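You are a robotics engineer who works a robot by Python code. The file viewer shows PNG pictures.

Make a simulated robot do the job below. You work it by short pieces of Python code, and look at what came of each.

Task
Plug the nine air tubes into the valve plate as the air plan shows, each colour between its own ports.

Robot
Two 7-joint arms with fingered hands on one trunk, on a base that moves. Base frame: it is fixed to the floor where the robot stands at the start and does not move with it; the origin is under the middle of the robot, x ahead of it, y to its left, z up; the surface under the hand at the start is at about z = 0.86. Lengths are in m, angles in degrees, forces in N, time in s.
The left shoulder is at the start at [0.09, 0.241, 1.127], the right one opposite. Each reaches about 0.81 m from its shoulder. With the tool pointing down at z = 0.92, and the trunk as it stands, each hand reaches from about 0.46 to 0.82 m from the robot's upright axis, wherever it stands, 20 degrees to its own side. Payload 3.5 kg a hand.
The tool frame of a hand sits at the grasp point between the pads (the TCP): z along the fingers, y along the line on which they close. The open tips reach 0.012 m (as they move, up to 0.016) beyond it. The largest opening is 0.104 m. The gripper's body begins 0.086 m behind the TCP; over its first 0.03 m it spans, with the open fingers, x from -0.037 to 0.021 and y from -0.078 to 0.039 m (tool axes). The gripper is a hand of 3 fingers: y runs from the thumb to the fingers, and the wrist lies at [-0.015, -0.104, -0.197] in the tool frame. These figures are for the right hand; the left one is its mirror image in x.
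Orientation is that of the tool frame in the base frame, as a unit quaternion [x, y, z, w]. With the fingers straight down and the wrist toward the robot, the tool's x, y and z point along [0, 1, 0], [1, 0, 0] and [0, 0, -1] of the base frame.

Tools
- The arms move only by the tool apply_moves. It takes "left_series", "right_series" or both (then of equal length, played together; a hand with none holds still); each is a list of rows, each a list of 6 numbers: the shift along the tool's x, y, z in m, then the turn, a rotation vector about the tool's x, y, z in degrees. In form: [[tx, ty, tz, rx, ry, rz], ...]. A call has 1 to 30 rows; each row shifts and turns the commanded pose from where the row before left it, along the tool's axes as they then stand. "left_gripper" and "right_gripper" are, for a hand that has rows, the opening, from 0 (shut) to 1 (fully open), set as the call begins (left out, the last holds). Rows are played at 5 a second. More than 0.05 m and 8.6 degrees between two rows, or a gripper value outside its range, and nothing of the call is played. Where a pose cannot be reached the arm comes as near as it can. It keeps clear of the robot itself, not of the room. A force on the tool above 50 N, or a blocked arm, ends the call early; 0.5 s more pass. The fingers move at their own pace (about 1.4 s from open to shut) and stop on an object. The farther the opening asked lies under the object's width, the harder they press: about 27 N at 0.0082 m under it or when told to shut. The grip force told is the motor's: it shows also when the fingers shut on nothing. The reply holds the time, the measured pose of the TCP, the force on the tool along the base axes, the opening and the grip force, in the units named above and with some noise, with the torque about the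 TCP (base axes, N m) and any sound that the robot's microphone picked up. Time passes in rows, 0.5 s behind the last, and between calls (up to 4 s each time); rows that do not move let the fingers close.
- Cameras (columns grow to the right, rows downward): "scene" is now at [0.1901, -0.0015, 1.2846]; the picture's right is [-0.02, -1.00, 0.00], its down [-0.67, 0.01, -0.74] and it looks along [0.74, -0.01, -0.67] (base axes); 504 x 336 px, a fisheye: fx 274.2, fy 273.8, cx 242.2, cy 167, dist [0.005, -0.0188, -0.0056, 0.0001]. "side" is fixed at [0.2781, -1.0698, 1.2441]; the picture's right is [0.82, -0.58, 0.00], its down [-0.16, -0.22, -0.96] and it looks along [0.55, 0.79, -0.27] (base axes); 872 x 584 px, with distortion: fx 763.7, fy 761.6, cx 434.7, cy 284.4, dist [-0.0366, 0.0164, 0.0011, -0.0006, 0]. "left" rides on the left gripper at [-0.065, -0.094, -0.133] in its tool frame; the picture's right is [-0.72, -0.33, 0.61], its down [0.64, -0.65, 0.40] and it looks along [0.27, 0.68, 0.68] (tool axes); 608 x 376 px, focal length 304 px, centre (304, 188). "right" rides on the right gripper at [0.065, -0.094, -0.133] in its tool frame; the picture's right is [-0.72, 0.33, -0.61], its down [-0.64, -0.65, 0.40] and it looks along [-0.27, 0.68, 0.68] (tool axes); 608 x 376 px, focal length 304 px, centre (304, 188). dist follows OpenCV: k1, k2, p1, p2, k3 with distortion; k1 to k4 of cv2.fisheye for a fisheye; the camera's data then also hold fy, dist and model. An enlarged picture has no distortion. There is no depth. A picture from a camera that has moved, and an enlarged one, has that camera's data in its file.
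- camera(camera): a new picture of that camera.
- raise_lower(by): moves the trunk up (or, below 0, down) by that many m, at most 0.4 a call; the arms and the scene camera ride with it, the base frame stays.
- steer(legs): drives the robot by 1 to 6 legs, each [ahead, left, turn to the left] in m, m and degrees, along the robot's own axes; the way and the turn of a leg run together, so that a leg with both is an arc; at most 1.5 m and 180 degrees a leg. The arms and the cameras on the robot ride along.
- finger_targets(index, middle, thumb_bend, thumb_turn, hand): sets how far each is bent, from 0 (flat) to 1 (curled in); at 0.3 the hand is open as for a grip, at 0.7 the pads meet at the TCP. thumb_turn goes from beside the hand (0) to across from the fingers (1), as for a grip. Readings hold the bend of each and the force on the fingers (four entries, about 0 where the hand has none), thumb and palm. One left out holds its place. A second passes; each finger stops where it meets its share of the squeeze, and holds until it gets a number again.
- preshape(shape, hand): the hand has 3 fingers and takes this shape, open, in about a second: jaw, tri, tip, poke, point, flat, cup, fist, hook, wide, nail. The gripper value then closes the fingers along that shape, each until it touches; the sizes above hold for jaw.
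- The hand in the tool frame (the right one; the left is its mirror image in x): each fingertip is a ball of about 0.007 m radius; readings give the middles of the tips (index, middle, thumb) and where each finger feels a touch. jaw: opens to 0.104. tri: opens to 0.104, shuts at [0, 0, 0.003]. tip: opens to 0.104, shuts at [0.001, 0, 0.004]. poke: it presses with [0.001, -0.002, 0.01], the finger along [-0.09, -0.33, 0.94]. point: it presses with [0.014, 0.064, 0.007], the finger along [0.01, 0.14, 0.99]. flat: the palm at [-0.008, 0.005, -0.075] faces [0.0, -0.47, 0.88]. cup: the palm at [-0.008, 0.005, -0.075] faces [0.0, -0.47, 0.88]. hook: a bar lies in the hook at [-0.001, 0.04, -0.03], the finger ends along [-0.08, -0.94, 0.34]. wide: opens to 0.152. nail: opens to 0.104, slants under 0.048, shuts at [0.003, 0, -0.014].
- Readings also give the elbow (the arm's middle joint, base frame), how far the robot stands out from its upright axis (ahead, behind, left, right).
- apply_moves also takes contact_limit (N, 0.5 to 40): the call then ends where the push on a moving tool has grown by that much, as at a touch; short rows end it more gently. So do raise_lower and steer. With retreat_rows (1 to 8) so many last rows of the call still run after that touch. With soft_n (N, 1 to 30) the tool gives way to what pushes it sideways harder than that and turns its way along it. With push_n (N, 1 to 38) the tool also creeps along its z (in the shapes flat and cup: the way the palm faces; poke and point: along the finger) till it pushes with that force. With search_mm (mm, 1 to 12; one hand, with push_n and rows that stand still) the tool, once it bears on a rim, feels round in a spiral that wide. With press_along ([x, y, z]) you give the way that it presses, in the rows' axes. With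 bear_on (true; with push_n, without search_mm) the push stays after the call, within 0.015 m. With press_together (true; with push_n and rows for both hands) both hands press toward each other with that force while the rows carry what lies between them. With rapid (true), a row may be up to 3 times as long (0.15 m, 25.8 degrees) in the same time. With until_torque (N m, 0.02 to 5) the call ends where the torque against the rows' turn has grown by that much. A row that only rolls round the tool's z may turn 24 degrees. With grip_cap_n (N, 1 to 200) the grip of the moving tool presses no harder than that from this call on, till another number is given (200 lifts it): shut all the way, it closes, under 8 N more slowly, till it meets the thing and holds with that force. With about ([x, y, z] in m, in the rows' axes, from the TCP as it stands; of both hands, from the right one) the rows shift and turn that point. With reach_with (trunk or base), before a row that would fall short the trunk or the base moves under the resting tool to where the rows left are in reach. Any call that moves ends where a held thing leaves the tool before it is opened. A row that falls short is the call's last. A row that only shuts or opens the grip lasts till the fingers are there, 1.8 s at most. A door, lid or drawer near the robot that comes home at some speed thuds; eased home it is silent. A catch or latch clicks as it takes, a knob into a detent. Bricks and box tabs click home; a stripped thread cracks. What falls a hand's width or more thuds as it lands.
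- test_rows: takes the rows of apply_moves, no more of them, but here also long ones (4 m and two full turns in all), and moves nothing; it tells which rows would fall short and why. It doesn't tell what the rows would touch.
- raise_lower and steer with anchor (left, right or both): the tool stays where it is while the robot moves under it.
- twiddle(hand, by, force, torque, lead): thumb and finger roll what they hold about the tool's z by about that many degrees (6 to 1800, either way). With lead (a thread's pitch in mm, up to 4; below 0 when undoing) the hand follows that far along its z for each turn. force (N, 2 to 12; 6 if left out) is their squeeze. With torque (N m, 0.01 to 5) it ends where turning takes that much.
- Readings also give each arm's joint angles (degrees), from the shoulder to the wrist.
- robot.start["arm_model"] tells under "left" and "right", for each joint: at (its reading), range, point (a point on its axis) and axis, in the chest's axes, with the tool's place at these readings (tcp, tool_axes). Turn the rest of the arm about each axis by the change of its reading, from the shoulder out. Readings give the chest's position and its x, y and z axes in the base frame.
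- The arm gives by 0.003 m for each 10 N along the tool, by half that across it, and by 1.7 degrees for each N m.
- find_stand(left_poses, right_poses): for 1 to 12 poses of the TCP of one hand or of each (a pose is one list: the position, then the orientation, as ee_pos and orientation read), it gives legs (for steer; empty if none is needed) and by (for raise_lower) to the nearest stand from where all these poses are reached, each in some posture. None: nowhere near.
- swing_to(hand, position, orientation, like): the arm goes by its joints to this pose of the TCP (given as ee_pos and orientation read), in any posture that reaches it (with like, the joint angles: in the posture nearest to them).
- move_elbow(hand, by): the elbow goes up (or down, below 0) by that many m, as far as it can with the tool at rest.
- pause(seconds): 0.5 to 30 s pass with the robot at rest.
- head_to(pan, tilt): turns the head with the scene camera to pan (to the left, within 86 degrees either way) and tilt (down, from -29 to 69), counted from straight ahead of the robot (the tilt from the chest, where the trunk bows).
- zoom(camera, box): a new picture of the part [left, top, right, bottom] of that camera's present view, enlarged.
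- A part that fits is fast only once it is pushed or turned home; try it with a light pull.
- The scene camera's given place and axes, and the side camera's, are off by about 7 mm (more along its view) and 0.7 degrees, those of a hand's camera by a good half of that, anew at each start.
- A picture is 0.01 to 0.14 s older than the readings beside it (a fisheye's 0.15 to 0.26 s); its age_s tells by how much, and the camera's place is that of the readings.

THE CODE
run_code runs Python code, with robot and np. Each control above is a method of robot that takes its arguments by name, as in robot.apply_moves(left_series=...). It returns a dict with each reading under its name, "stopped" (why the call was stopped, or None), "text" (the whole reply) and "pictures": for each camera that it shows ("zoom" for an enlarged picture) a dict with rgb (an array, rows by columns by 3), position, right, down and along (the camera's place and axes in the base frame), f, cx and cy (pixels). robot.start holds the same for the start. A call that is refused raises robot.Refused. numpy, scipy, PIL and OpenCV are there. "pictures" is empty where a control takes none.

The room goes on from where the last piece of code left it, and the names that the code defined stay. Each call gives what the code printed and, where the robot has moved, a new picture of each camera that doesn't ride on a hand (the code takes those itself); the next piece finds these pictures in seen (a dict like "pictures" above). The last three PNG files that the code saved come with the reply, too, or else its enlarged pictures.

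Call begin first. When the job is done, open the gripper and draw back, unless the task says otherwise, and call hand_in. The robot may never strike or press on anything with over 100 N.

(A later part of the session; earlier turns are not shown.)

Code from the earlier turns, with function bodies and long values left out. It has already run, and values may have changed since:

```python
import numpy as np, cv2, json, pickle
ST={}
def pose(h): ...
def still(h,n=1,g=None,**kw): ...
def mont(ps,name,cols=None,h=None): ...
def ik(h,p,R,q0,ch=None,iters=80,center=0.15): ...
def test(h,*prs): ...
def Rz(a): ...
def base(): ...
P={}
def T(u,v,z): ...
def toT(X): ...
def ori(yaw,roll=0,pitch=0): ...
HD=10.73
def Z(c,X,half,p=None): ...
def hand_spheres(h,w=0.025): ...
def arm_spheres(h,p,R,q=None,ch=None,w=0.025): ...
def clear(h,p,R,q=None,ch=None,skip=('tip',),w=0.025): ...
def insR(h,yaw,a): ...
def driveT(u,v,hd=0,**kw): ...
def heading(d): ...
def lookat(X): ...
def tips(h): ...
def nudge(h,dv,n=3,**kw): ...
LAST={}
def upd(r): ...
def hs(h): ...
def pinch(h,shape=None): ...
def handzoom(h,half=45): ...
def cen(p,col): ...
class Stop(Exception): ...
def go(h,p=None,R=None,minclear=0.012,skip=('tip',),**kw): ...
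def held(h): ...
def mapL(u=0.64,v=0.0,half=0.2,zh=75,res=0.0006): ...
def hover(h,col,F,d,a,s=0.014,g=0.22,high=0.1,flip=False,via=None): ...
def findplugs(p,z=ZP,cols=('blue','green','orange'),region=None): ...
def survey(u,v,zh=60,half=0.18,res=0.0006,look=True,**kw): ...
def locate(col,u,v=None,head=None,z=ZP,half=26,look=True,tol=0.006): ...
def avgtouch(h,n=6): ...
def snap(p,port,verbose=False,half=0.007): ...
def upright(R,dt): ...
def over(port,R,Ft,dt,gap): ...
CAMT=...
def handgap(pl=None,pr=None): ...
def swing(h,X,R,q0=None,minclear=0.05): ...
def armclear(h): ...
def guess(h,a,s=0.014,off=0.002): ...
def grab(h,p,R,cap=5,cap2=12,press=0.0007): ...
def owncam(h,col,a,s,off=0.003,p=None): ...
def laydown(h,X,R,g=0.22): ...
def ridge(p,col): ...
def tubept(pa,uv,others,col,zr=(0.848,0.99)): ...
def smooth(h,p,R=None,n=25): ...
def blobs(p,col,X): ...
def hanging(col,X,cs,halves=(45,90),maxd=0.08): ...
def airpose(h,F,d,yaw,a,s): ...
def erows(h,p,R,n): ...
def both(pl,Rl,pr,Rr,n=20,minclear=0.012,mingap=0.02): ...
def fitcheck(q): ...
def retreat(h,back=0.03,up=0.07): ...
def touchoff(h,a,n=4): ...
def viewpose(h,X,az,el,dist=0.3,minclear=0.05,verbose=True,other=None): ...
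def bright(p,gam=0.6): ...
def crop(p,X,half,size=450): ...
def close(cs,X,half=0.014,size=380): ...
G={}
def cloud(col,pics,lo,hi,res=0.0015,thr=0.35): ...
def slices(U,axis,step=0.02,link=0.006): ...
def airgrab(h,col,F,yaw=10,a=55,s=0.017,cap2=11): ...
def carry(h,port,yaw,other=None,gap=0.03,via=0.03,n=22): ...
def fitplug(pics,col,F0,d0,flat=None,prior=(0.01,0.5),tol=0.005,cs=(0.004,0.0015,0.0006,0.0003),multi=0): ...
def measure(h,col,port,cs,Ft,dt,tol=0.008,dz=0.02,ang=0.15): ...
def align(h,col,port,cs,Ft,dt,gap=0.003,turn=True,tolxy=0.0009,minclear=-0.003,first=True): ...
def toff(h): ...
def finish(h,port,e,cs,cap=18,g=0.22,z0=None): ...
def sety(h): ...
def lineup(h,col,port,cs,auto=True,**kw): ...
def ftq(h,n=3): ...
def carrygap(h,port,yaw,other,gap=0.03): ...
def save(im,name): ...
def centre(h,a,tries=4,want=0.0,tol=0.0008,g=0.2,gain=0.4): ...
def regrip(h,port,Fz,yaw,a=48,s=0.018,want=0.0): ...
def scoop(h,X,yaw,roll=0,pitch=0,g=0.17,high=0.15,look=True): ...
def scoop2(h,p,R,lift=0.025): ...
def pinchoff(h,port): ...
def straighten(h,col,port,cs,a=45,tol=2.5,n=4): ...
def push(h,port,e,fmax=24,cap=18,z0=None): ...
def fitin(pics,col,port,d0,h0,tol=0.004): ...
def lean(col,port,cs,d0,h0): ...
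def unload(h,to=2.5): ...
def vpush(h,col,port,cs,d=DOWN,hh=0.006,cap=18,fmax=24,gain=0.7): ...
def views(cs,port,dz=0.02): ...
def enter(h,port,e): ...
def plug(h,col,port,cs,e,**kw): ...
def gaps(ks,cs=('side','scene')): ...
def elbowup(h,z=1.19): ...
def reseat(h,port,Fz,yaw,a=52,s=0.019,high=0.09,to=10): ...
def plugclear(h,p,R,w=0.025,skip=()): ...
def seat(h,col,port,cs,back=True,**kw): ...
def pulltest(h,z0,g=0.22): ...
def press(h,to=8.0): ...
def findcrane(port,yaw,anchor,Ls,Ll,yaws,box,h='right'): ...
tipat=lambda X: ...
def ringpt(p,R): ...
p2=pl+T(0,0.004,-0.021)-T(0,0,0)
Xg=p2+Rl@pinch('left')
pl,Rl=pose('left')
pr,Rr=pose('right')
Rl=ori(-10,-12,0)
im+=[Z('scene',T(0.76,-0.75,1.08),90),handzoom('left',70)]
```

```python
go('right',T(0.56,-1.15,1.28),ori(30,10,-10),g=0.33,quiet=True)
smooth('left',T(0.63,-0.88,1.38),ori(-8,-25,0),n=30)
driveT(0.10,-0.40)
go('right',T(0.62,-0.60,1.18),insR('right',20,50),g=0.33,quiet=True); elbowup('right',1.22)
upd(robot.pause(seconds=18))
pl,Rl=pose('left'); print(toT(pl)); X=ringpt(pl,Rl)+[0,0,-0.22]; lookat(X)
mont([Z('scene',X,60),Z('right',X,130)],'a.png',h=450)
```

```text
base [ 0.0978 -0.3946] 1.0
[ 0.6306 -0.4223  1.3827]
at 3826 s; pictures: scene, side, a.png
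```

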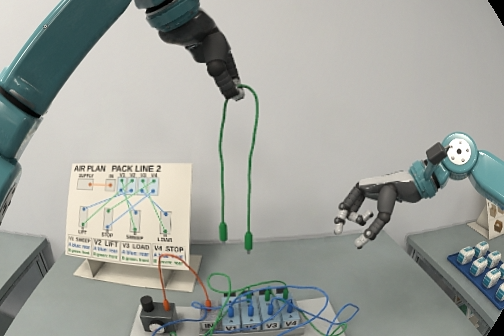

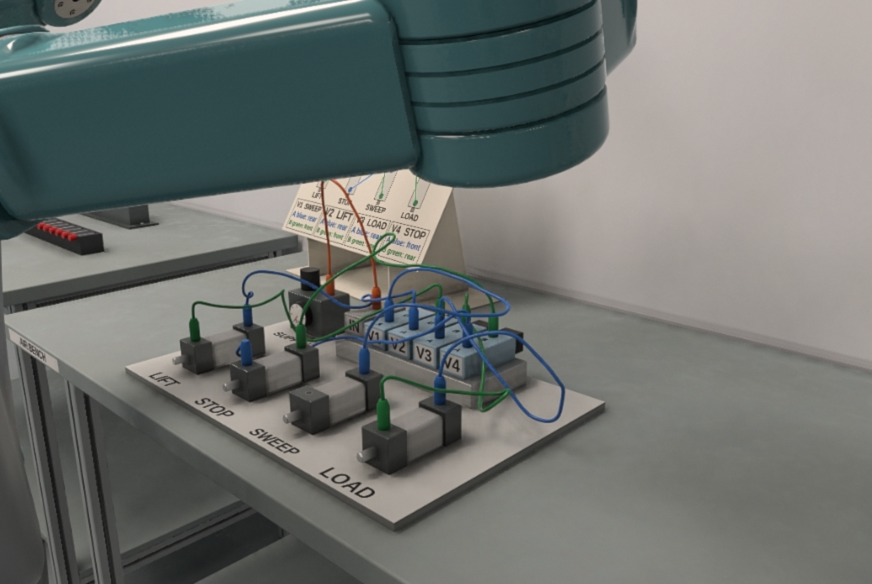

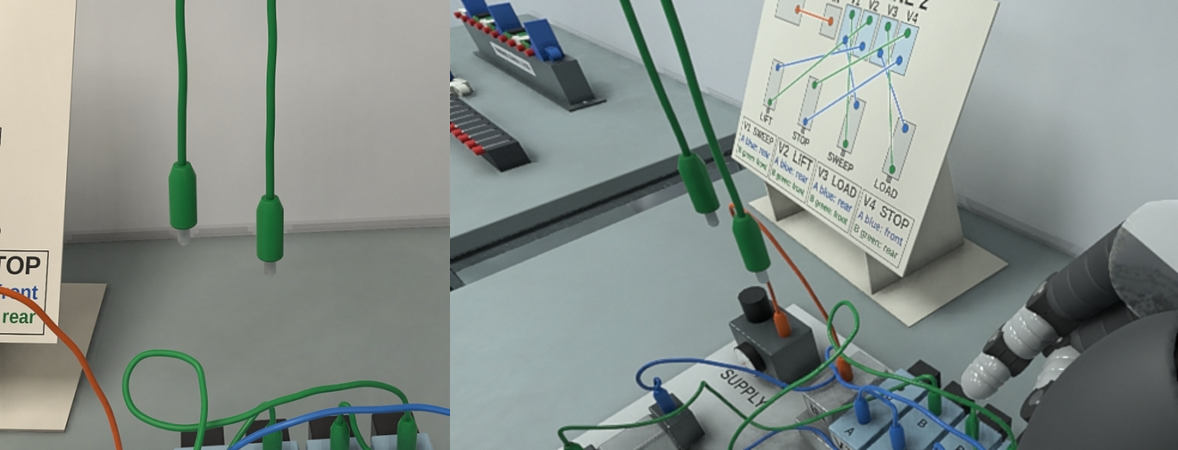

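```python
X=T(0.64,-0.442,1.168)
F,d,ims,q=hanging('green',X,['scene','right'],maxd=0.025)
assert q[0][1]>0.6 and q[1][1]>0.5
ims+=airgrab('right','green',F,yaw=18,a=50,g=0.3); sety('right')
mont(ims+[Z('scene',F+[0,0,0.05],60)],'a.png',h=340)
```

```text
hanging [ 0.6445 -0.4351  1.1519] [ 0.  0. -1.] [(236, 0.97), (169, 0.61)]
air off -1.4 [(260, 0.8)]
air off 1.4 [(260, 0.82)]
air off 0.0 [(260, 0.81)]
touch off -1.0; touch off 0.6; t=3855.9 w=0.0081 ff=7.3 F=[-0.03, -0.1, -0.32] ffs=[7.8, 0.1, 7.8] tips=[0.001, 0.011, 0.0043],[0.0005, -0.0111, 0.0025] touch=[[0.0009, 0.0062, 0.0037], None, [0.0001, -0.0062, 0.0028]]
at 3856 s; pictures: scene, side, a.png
```

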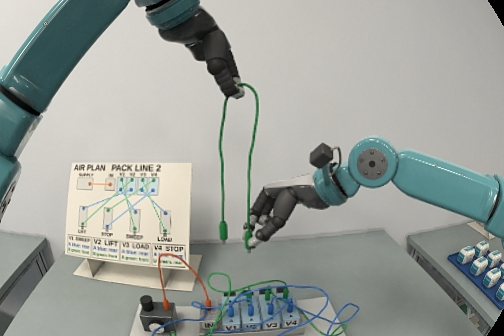

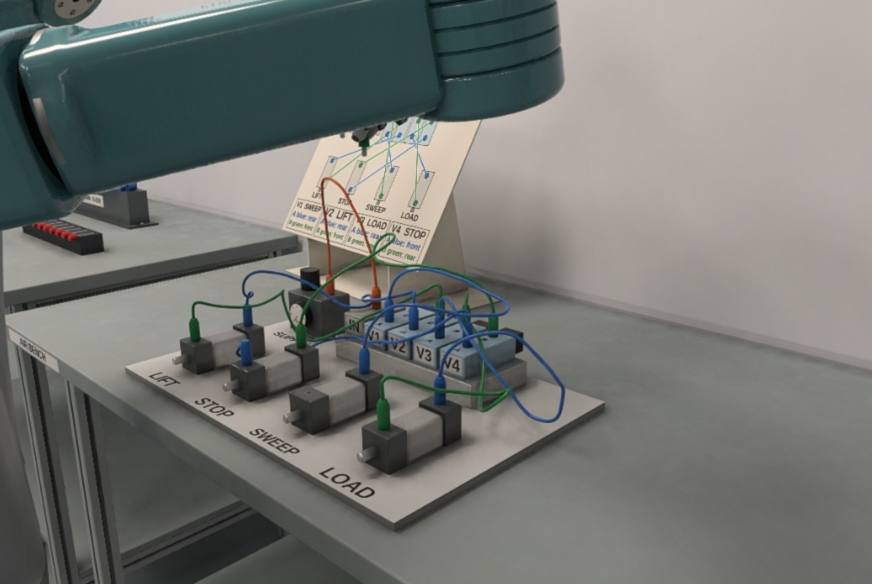

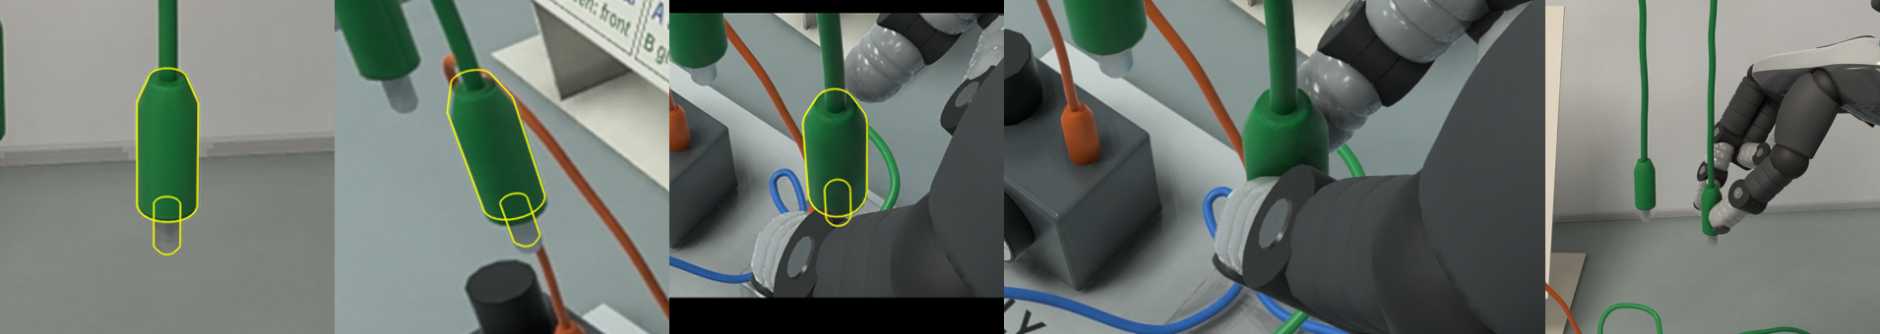

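```python
def leglen():
    pl,Rl=pose('left'); pr,Rr=pose('right'); Ft,dt=G['right']
    return round(float(np.linalg.norm(ringpt(pl,Rl)-(pr+Rr@(Ft-dt*0.03)))),4)
print(leglen())
pr,Rr=pose('right'); log=[]
for i in range(16):
    r=nudge('right',[0,0,-0.0045],2); f=LAST['right_mean force']; log.append('%.3f:%.1f'%(leglen(),f[2]))
    if f[2]>4.5 or not held('right'): break
print(' '.join(log)); nudge('right',[0,0,0.01],4); print(hs('right'))
pl,Rl=pose('left'); X=ringpt(pl,Rl)+[0,0,-0.17]
mont([Z('scene',X,90),handzoom('right'),handzoom('left',70)],'a.png',h=450)
```

```text
0.2267
0.231:-0.3 0.234:0.2 0.238:0.8 0.240:3.0 0.245:4.1 0.247:6.2
t=3864.2 w=0.0081 ff=7.4 F=[-0.06, 0.51, 1.03] ffs=[7.8, 0.0, 7.9] tips=[0.001, 0.011, 0.0043],[-0.0009, -0.012, 0.0033] touch=[[-0.0001, 0.0057, 0.004], None, [-0.0008, -0.006, 0.0033]]
at 3865 s; pictures: scene, side, a.png
```

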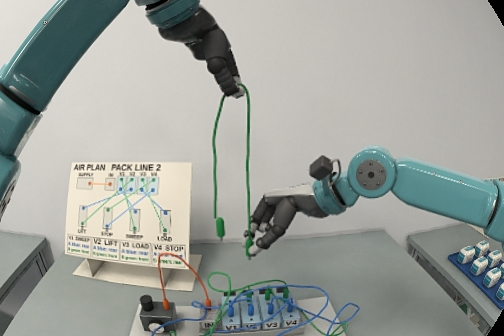

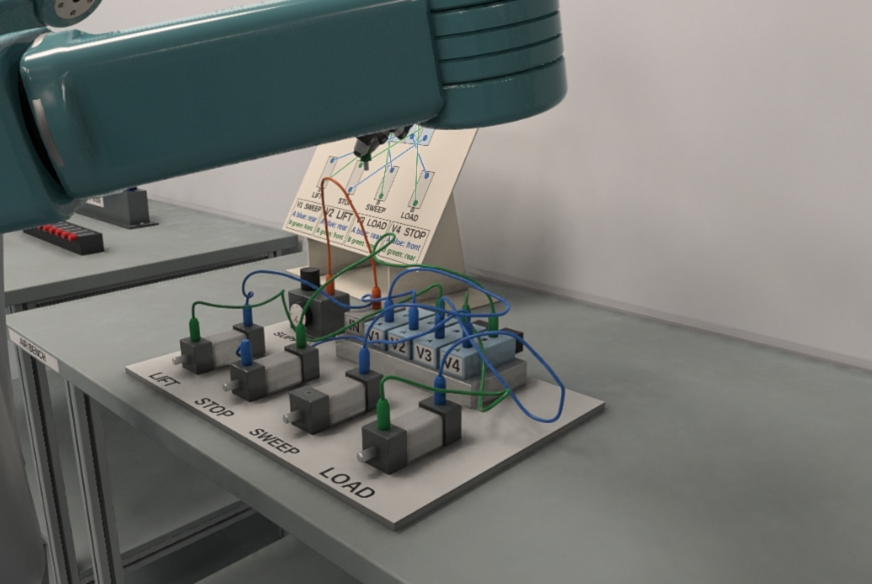

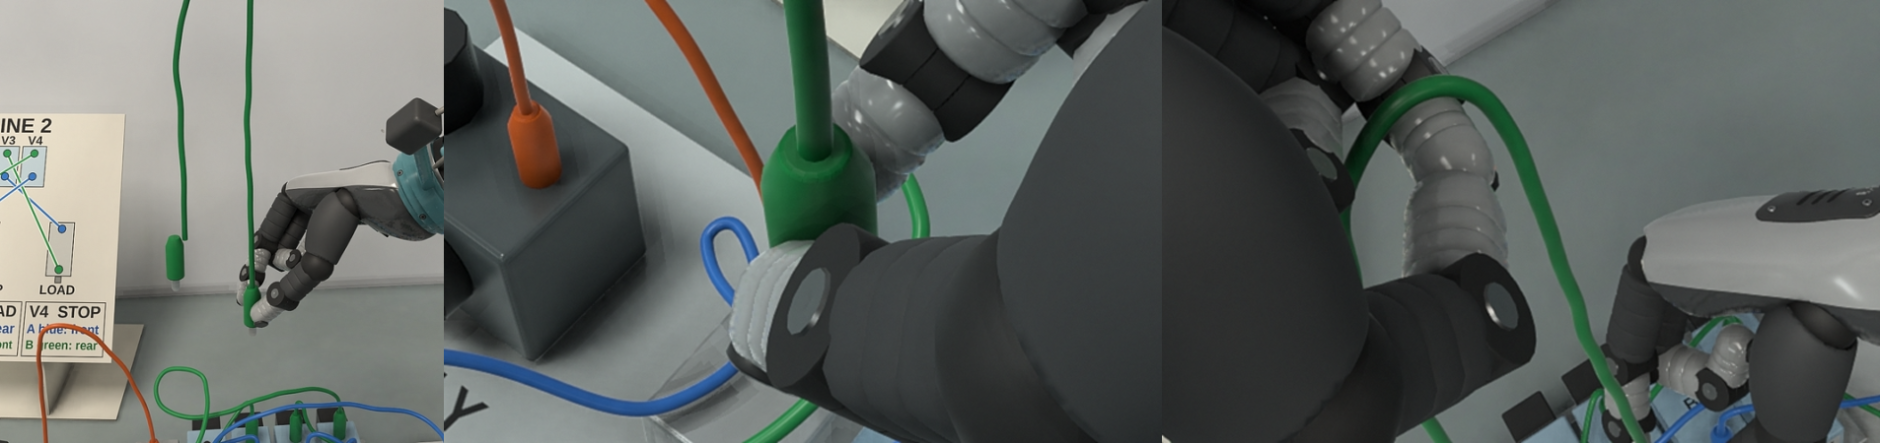

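```python
Ft,dt=G['right']; pr,Rr=pose('right'); Rl=ori(-10,-35,0)
for yaw in (10,15,20):
    R=Rz(yaw-heading(Rr[:,1]))@upright(Rr,dt)
    ps=[over('V1B',R,Ft,dt,g_)+T(du,0.005*du/0.03,0)-T(0,0,0) for du,g_ in ((0.03,0.13),(0.03,0.012),(0,0.005),(0,-0.011))]
    print(yaw,test('right',*[(p_,R) for p_ in ps]).split('\n')[0][:70],[plugclear('right',p_,R) for p_ in ps[1:]],clear('right',ps[-1],R))
for o in ((T(0.80,-0.385,1.26),Rl),(T(0.80,-0.38,1.14),Rl)):
    print(test('left',o).split('\n')[0][:70],clear('left',*o),carrygap('right','V1B',15,o,-0.011))
```

```text
10 every row is in reach [(0.029, 'thumb', 'V2B'), (0.0169, 'tip', 'V1A'), (0.0081, 'mid', 'V2B')] (0.0228, 'thumb', 'valves')
15 every row is in reach [(0.0275, 'thumb', 'V2B'), (0.0175, 'tip', 'V1A'), (0.0107, 'mid', 'V2B')] (0.0228, 'thumb', 'valves')
20 every row is in reach [(0.0264, 'thumb', 'V2B'), (0.0183, 'tip', 'V1A'), (0.0133, 'mid', 'V2B')] (0.0228, 'thumb', 'valves')
left hand would fall short: row 3 (row 3: the arm is stretched; short  (0.1662, 'mid', 'board5') (0.19, 0.313)
every row is in reach (0.1072, 'mid', 'board3') (0.118, 0.196)
at 3868 s; pictures: scene, side
```

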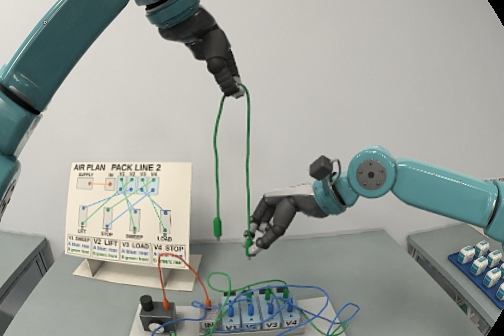

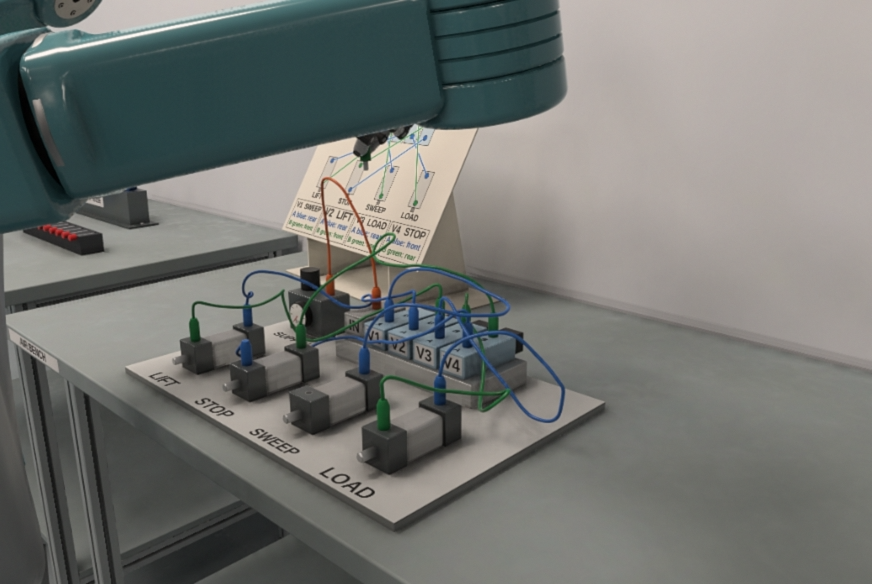

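```python
R=Rz(20-heading(Rr[:,1]))@upright(Rr,dt)
dl=T(0.03,0.005,0)-T(0,0,0)
p=over('V1B',R,Ft,dt,0.13)+dl
Rl=ori(-22,-35,0); o=(T(0.785,-0.39,1.285),Rl)
print(test('left',o).split('\n')[0][:70],np.linalg.norm(ringpt(*o)-(p+R@(Ft-dt*0.03))))
print(both(*o,p,R,n=30)); upd(robot.pause(seconds=4)); print(hs('right'),leglen())
X=P['V1B']+[0,0,0.08]; lookat(X)
mont([Z('scene',X,55),Z('side',X,110),Z('right',P['V1B']+[0,0,0.05],120)],'a.png',h=450)
```

```text
left hand would fall short: row 2 (row 2: the arm is stretched; short  0.21536648339121586
Traceback (most recent call last):
  File "code284", line 6, in <module>
    print(both(*o,p,R,n=30)); upd(robot.pause(seconds=4)); print(hs('right'),leglen())
          ~~~~^^^^^^^^^^^^^
Stop: reach: left hand would fall short: row 17, 18, 19, 20, 21, 22, 23, 25 (row 17: the arm is stretched; short by 0.008 m and 1.0 degrees; no clear posture reaches the last pose from here; it does with the base 0.1 m ahead and 0.0 to the left; it does with the tool turned by [-5.0, -24.0, 17.0] degrees about the base axes; with reach_with the robot looks for a place from which the rows are in reach)
at 3870 s; pictures: scene, side
```

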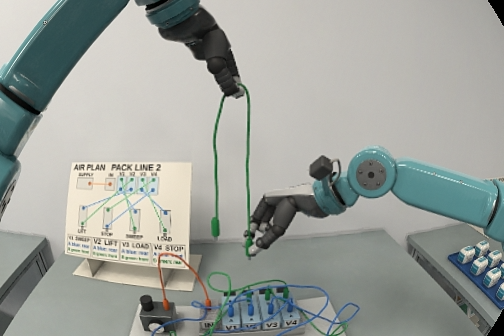

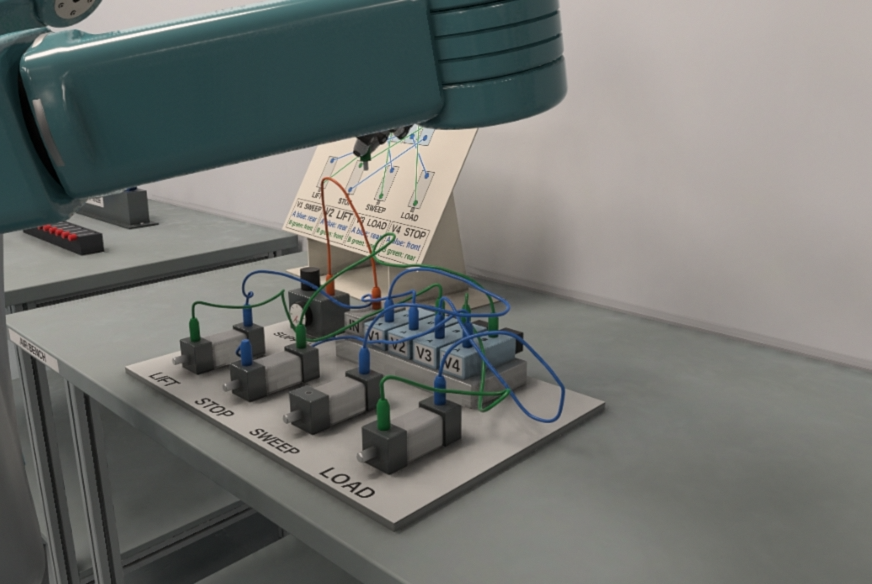

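```python
okk=None
for oo in ((0,-35,0),(8,-35,0),(0,-35,10),(0,-35,-10),(10,-40,-10)):
    Rl=ori(*oo); o=(T(0.79,-0.39,1.28),Rl)
    t=test('left',o).split('\n')[0][:70]; print(oo,t,toT(Rl[:,2]))
    if 'every row' in t and okk is None: okk=oo
Rl=ori(*okk); o=(T(0.79,-0.39,1.28),Rl)
print(both(*o,p,R,n=30)); upd(robot.pause(seconds=4)); print(hs('right'),leglen())
X=P['V1B']+[0,0,0.08]; lookat(X)
mont([Z('scene',X,55),Z('side',X,110),Z('right',P['V1B']+[0,0,0.05],120)],'a.png',h=450)
```

```text
(0, -35, 0) left hand would fall short: row 2 (row 2: the arm is stretched; short  [-0.     -0.5736 -0.8192]
(8, -35, 0) every row is in reach [ 0.0798 -0.568  -0.8192]
(0, -35, 10) left hand would fall short: row 2 (row 2: the arm is stretched; short  [-0.1736 -0.5649 -0.8067]
(0, -35, -10) every row is in reach [ 0.1736 -0.5649 -0.8067]
(10, -40, -10) every row is in reach [ 0.2809 -0.5933 -0.7544]
0.08427601678710184
t=3883.8 w=0.008 ff=7.3 F=[-0.07, 0.07, 0.1] ffs=[7.4, 0.0, 7.6] tips=[0.0003, 0.0119, 0.0047],[-0.0008, -0.0111, 0.002] touch=[[0.0009, 0.007, 0.004], None, [-0.0006, -0.0041, 0.0033]] 0.2091
at 3886 s; pictures: scene, side, a.png
```

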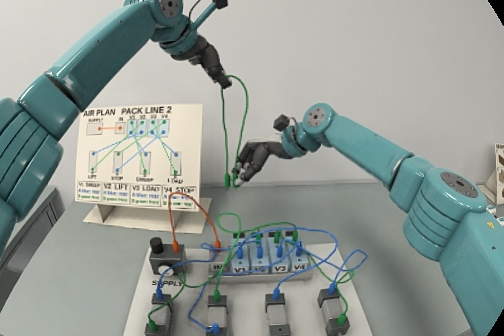

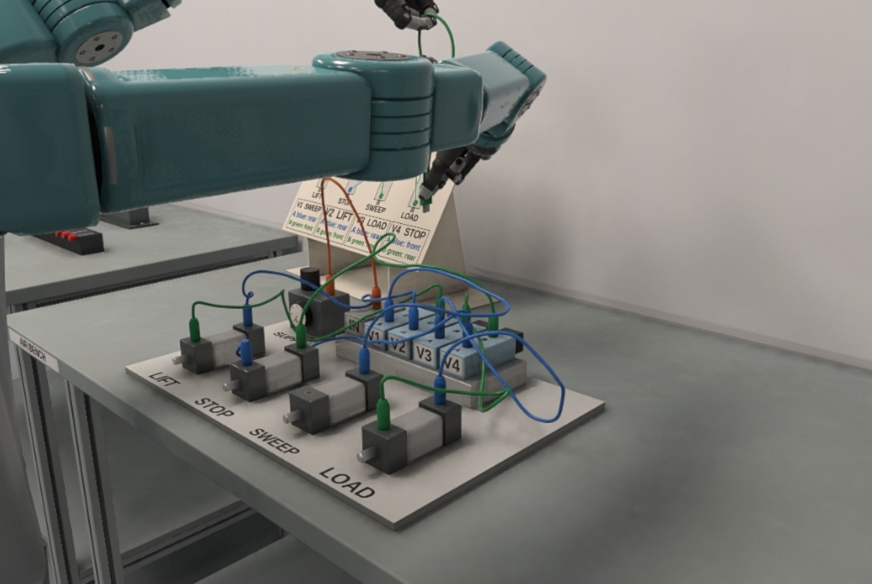

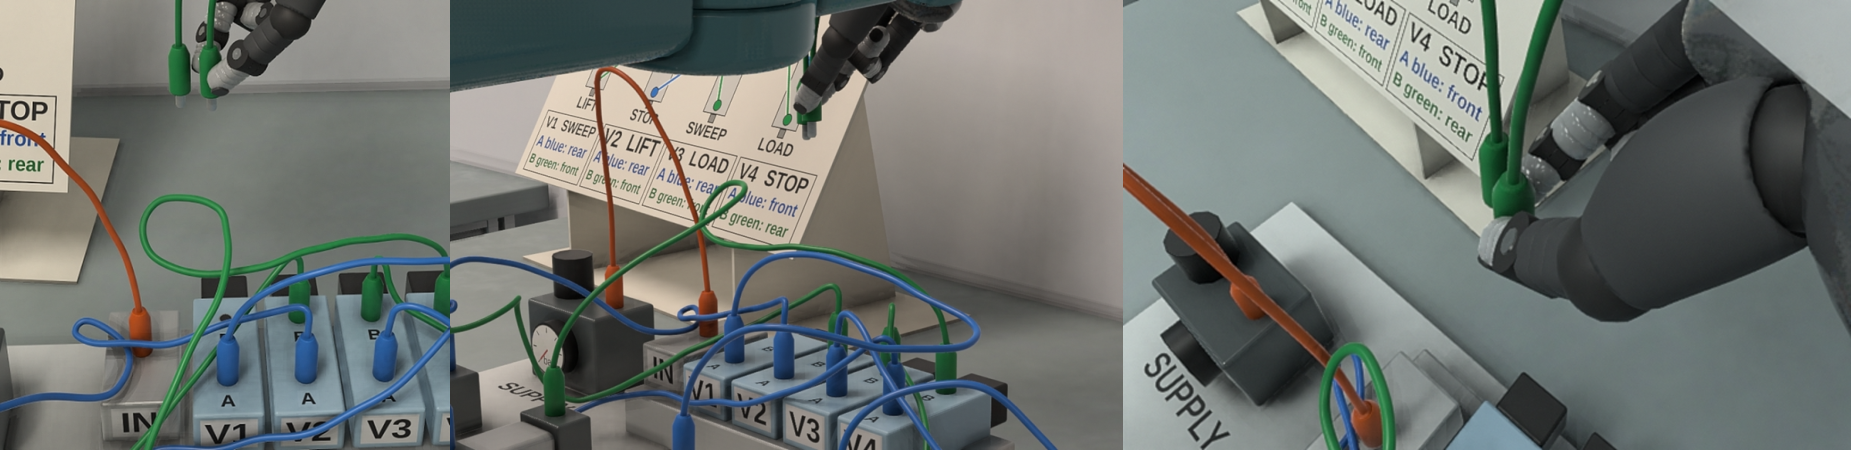

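```python
p=over('V1B',R,Ft,dt,0.014)+dl
o=(T(0.805,-0.358,1.168),Rl); print(np.linalg.norm(ringpt(*o)-(p+R@(Ft-dt*0.03))),clear('left',*o))
print(both(*o,p,R,n=26)); still('right',3); print(hs('right'))
X=P['V1B']+[0,0,0.03]; lookat(X); im=[Z('scene',X,30),Z('right',X,90)]
p=over('V1B',R,Ft,dt,0.008)
o=(T(0.805,-0.355,1.15),Rl); print(np.linalg.norm(ringpt(*o)-(p+R@(Ft-dt*0.03))),carrygap('right','V1B',20,o,-0.011))
print(both(*o,p,R,n=14)); go('right',p,R,fix=1,quiet=True,minclear=0.005); still('right',4); print(hs('right'))
mont(im+[Z('scene',X,22),Z('side',X,45),Z('right',X,70),Z('left',X,50)],'a.png',cols=3,h=400)
```

```text
0.22037918730079933 (0.1154, 'mid', 'board3')
0.08546343559432308
t=3893.9 w=0.0083 ff=7.4 F=[-0.13, -0.03, -0.05] ffs=[7.6, 0.1, 7.6] tips=[0.0012, 0.0106, 0.0038],[-0.0011, -0.0123, 0.003] touch=[[0.0009, 0.0059, 0.0041], None, [-0.0005, -0.0068, 0.003]]
0.21553867170302476 (0.136, 0.211)
0.12016147452855104
t=3900.2 w=0.0083 ff=7.9 F=[0.18, -0.07, -0.21] ffs=[7.5, 0.0, 7.5] tips=[0.0012, 0.0106, 0.0038],[-0.0011, -0.0123, 0.003] touch=[[0.0014, 0.0069, 0.0037], None, [0.0006, -0.0062, 0.0029]]
at 3901 s; pictures: scene, side, a.png
```

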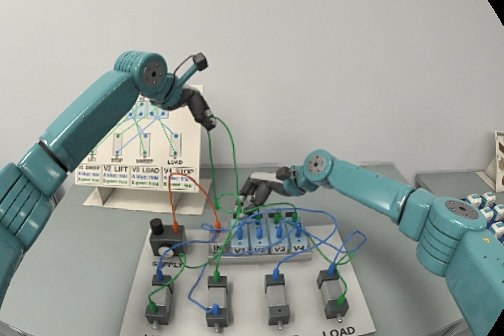

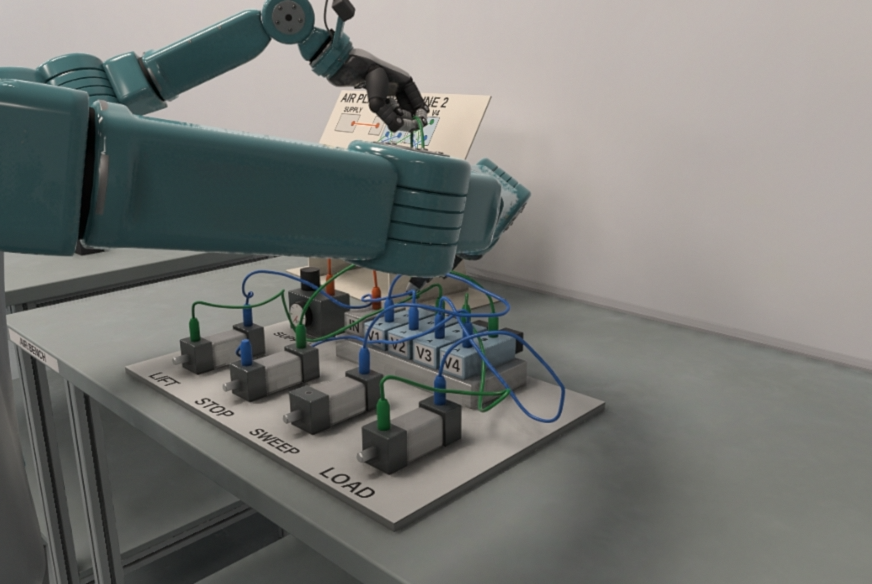

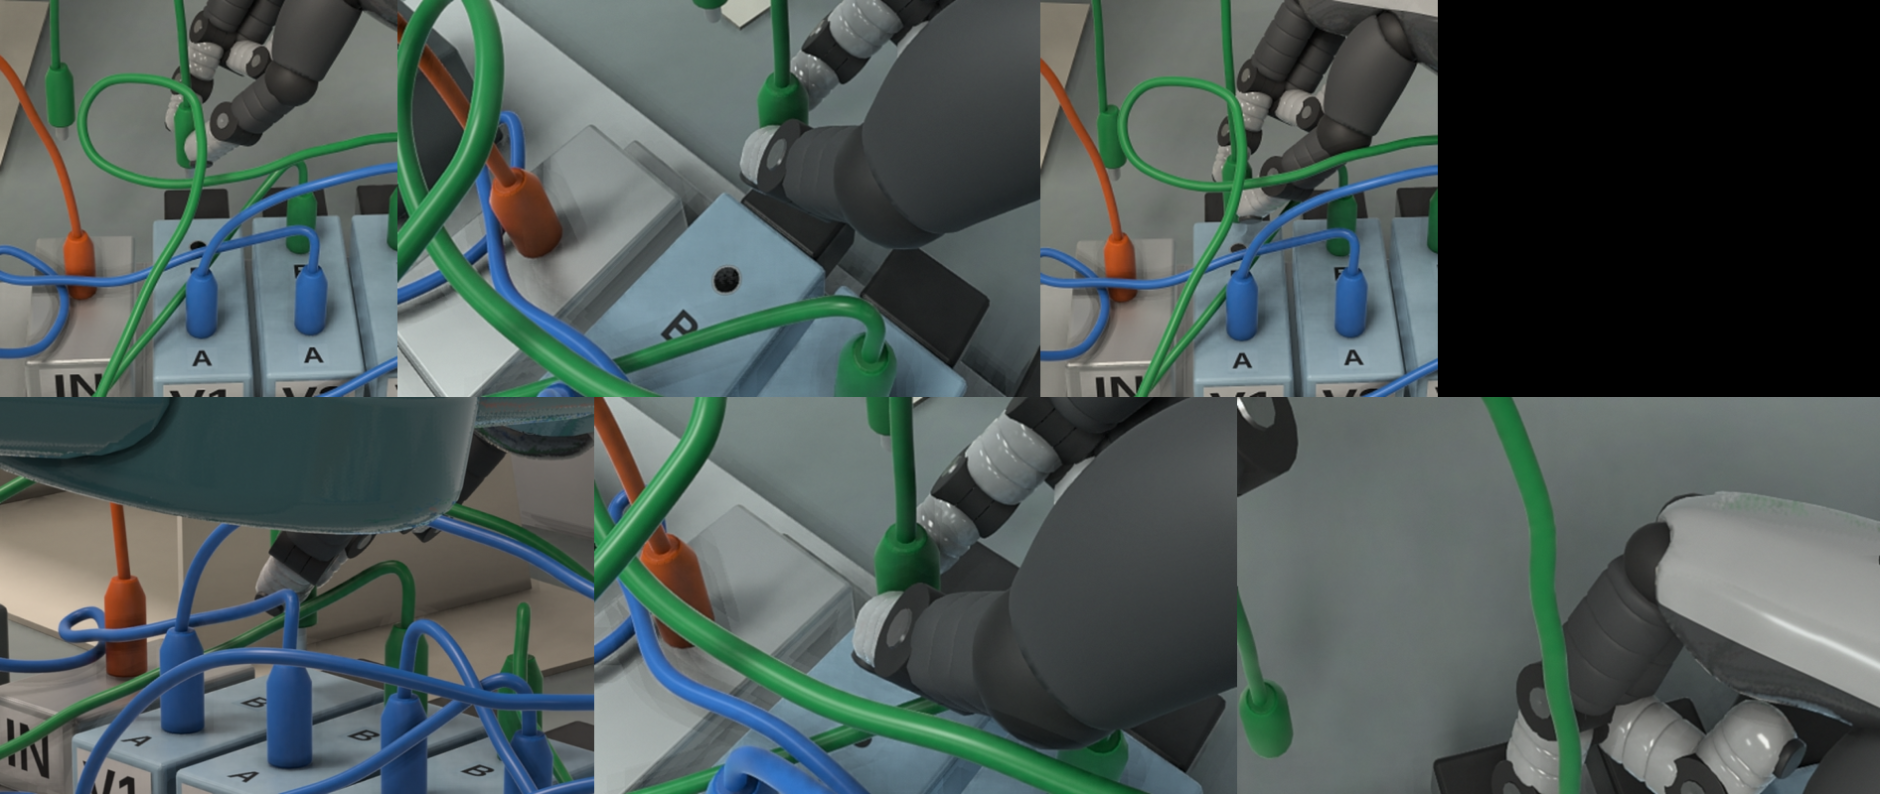

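```python
cp,cR=CAMT['left']; tgt=P['V1B']+[0,0,0.012]; rear=P['V1B']+[0,0,0.03]
RS=arm_spheres('right',*pose('right'),np.array(ST['right_joint angles']))
q0=np.array(ST['left_joint angles'],float); out=[]
def segdist(a,b,Xs):
    d_=b-a; t=np.clip(((Xs-a)@d_)/(d_@d_),0,0.93); return np.linalg.norm(Xs-(a+t[:,None]*d_),axis=1)
for u in (0.775,0.79):
  for v in (-0.31,-0.335,-0.36):
    for z in (1.11,1.135):
      for yaw in (-30,-15,0,15):
        for roll in (-45,-30,-15,0):
          for pit in (0,12,24):
            Rn=ori(yaw,roll,pit); pn=T(u,v,z); c=pn+Rn@cp; w=(Rn@cR).T@(tgt-c)
            if w[2]<=0: continue
            px,py=304+304*w[0]/w[2],188+304*w[1]/w[2]; mg=min(px,608-px,py,376-py)
            if mg<35 or np.linalg.norm(ringpt(pn,Rn)-rear)>0.228: continue
            nm,A=hand_spheres('left',0.0); Xs=pn+A[:-2,:3]@Rn.T
            vis=min((segdist(c,tgt,Xs)-A[:-2,3]).min(),(segdist(c,tgt,RS[1])-RS[2]).min())
            if vis<0.002: continue
            q,e,m=ik('left',pn,Rn,q0,iters=30)
            dirv=toT(c)-toT(tgt); el=np.degrees(np.arctan2(dirv[2],np.hypot(*dirv[:2])))
            out.append((round(e,3),round(el),round(np.degrees(np.arctan2(dirv[1],dirv[0]))),round(mg),round(vis,3),(u,v,z),(yaw,roll,pit),round(q[3])))
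out.sort(key=lambda x:(x[0]>0.002,x[1])); print(len(out))
for x in out[:25]: print(x)
```

```text
422
(np.float64(0.0), 61, 110, 52, np.float64(0.016), (0.775, -0.31, 1.11), (-15, -45, 0), 46)
(np.float64(0.0), 62, 105, 39, np.float64(0.015), (0.79, -0.31, 1.11), (-15, -45, 0), 35)
(np.float64(0.0), 64, 106, 65, np.float64(0.014), (0.775, -0.31, 1.11), (0, -45, 12), 45)
(np.float64(0.0), 65, 113, 38, np.float64(0.015), (0.775, -0.335, 1.11), (-15, -45, 0), 46)
(np.float64(0.0), 65, 101, 51, np.float64(0.013), (0.79, -0.31, 1.11), (0, -45, 12), 33)
(np.float64(0.0), 66, 118, 77, np.float64(0.014), (0.775, -0.31, 1.11), (-15, -30, 0), 50)
(np.float64(0.0), 66, 113, 40, np.float64(0.014), (0.775, -0.31, 1.11), (15, -45, 12), 66)
(np.float64(0.0), 66, 101, 75, np.float64(0.013), (0.775, -0.31, 1.11), (15, -45, 24), 43)
(np.float64(0.0), 66, 95, 61, np.float64(0.012), (0.79, -0.31, 1.11), (15, -45, 24), 29)
(np.float64(0.0), 67, 123, 125, np.float64(0.013), (0.775, -0.31, 1.11), (-30, -15, 0), 36)
(np.float64(0.0), 67, 113, 65, np.float64(0.014), (0.79, -0.31, 1.11), (-15, -30, 0), 40)
(np.float64(0.0), 68, 138, 128, np.float64(0.01), (0.775, -0.31, 1.11), (-30, 0, 0), 49)
(np.float64(0.0), 68, 109, 55, np.float64(0.014), (0.775, -0.335, 1.11), (0, -45, 12), 45)
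(np.float64(0.001), 68, 118, 118, np.float64(0.013), (0.79, -0.31, 1.11), (-30, -15, 0), 11)
(np.float64(0.0), 68, 103, 41, np.float64(0.013), (0.79, -0.335, 1.11), (0, -45, 12), 32)
(np.float64(0.0), 69, 126, 53, np.float64(0.012), (0.775, -0.31, 1.11), (0, -30, 0), 65)
(np.float64(0.0), 69, 138, 122, np.float64(0.01), (0.775, -0.31, 1.135), (-30, 0, 0), 45)
(np.float64(0.0), 69, 124, 62, np.float64(0.012), (0.775, -0.335, 1.11), (-15, -30, 0), 49)
(np.float64(0.0), 69, 118, 36, np.float64(0.013), (0.775, -0.335, 1.11), (15, -45, 12), 65)
(np.float64(0.0), 69, 103, 68, np.float64(0.013), (0.775, -0.335, 1.11), (15, -45, 24), 42)
(np.float64(0.0), 69, 109, 48, np.float64(0.014), (0.775, -0.335, 1.135), (0, -45, 12), 43)
(np.float64(0.0), 70, 131, 107, np.float64(0.011), (0.775, -0.31, 1.11), (-15, -15, 0), 53)
(np.float64(0.0), 70, 112, 91, np.float64(0.014), (0.775, -0.31, 1.11), (0, -30, 12), 41)
(np.float64(0.0), 70, 130, 104, np.float64(0.011), (0.775, -0.335, 1.11), (-30, -15, 0), 33)
(np.float64(0.0), 70, 148, 136, np.float64(0.009), (0.775, -0.335, 1.11), (-30, 0, 0), 46)
at 3901 s; pictures: none, as the robot has not moved
```

```python
o=(T(0.783,-0.308,1.113),ori(-16,-47,0)); print(clear('left',*o),np.linalg.norm(ringpt(*o)-rear),handgap(o,pose('right')))
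smooth('left',*o,n=22); upd(robot.pause(seconds=4)); print(hs('right'))
X=P['V1B']+[0,0,0.02]
mont([Z('left',X,60),Z('scene',X,22),Z('right',X,70)],'a.png',h=450)
```

```text
(0.0911, 'mid', 'board2') 0.21405496467780835 0.124
t=3912.1 w=0.0089 ff=8.3 F=[-0.01, -0.08, -0.13] ffs=[8.0, 0.1, 8.1] tips=[0.0013, 0.0098, 0.0034],[0.0001, -0.0127, 0.0033] touch=[[0.0007, 0.0053, 0.0037], None, [0.0019, -0.0073, 0.0034]]
at 3913 s; pictures: scene, side, a.png
```

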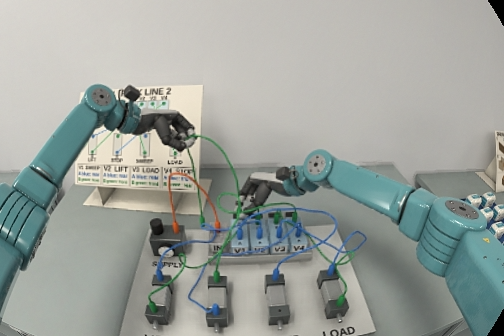

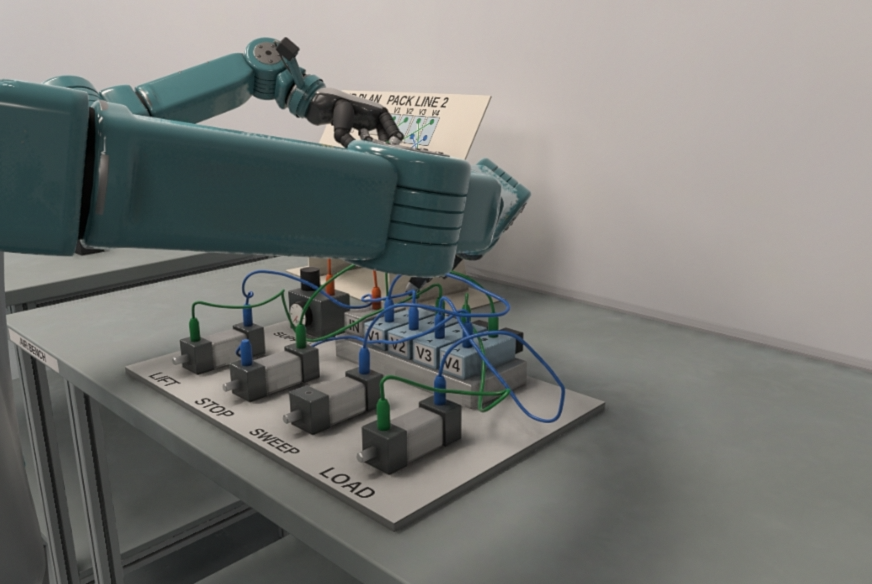

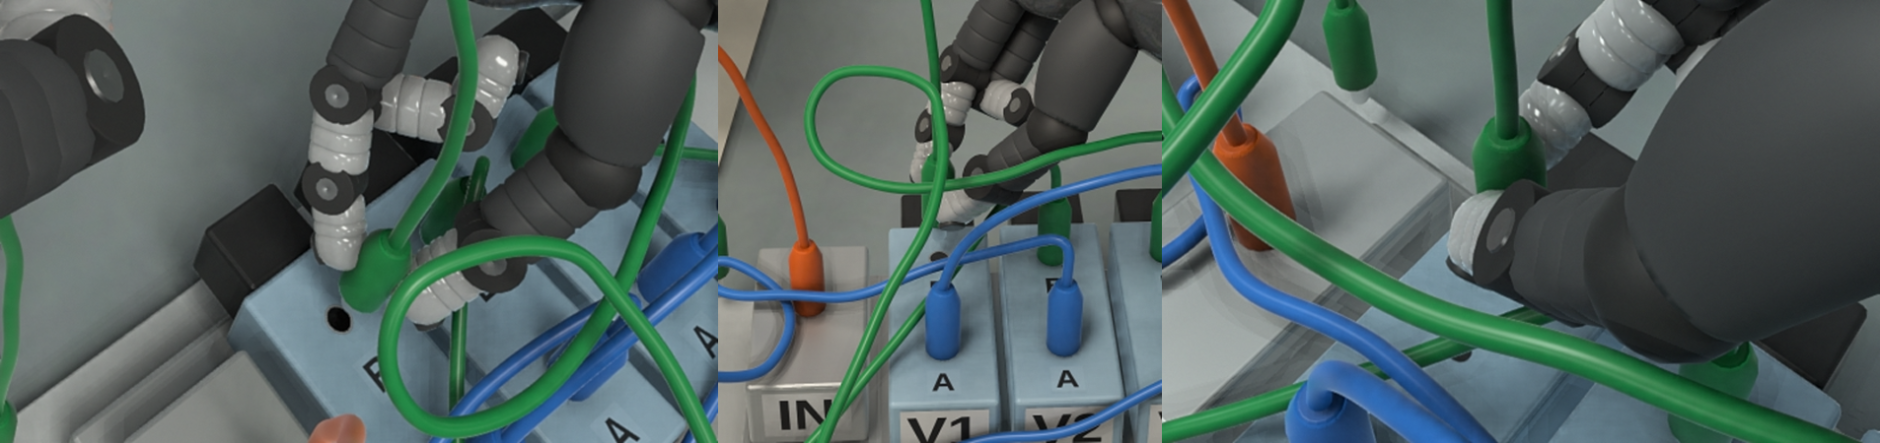

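```python
nudge('right',[0,0,0.004],3)
r=upd(robot.steer(legs=[[0.0,0.09,0]],anchor='both')); print(r['stopped']); b=base(); print(toT([b[0],b[1],0]),b[2]-HD)
okk=None
for oo in ((15,-50,24),(10,-48,20),(0,-47,12)):
    o=(T(0.79,-0.305,1.113),ori(*oo)); t=test('left',o).split('\n')[0][:60]; print(oo,t,clear('left',*o))
    if 'every row' in t: okk=oo; break
if okk: smooth('left',*o,n=22)
go('right',p,R,fix=1,quiet=True,minclear=0.005)
upd(robot.pause(seconds=3)); print(hs('right'),leglen()); lookat(X)
mont([Z('left',X,60),Z('scene',X,22),Z('side',X,40)],'a.png',h=450)
```

```text
None
[ 0.0971 -0.3064  0.    ] 0.5700000000000003
(15, -50, 24) every row is in reach (0.0837, 'mid', 'board2')
t=3927.7 w=0.0084 ff=7.9 F=[-0.07, -0.22, -0.01] ffs=[8.1, 0.0, 8.1] tips=[0.0008, 0.0109, 0.0042],[0.0002, -0.0118, 0.003] touch=[[0.0007, 0.0059, 0.0042], None, [0.0, -0.0058, 0.003]] 0.2044
at 3930 s; pictures: scene, side, a.png
```

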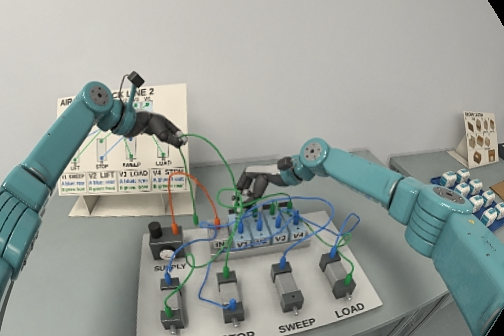

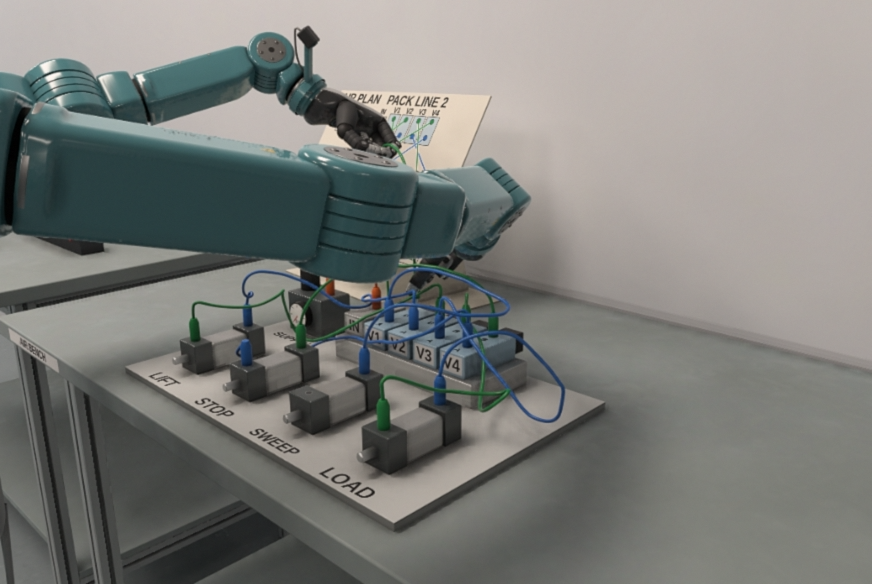

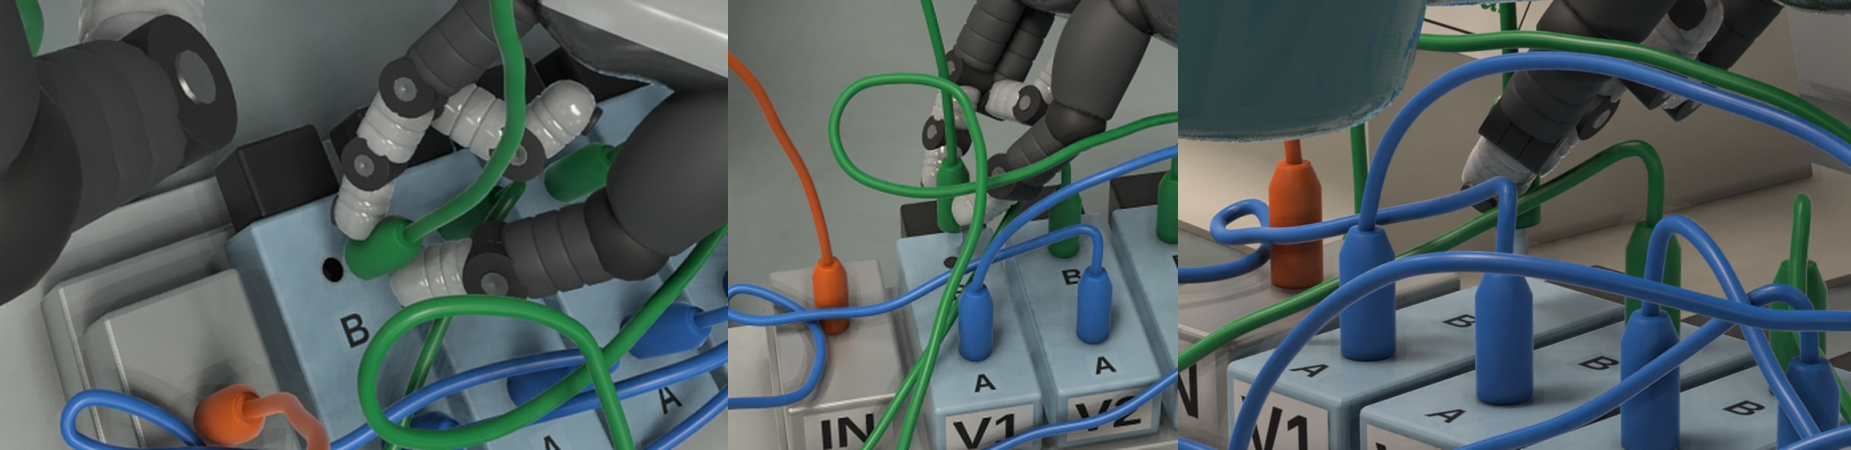

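```python
cs=['left','scene','right']; sety('right')
F,d,Ft,dt,ims,q=measure('right','green','V1B',cs,*G['right'],dz=0.025)
print(toT(d)*57.3)
mont([cv2.resize(i,None,fx=1.4,fy=1.4) for i in ims]+close(['left','scene','side'],P['V1B']+[0,0,0.008],0.018,420),'a.png',cols=3)
```

```text
a=46 ytilt=-4 s=19.8 off=2.8 offy=2.5 | tilt=5.5 tip [-0.5 -1.1  4. ] [(0, 0), (0, 0), (177, 0.63)] [(1, [-1.3, -0.2]), (1, [-1.0, 0.4]), None]
[ -2.5706  -4.9035 -57.0319]
at 3934 s; pictures: a.png
```

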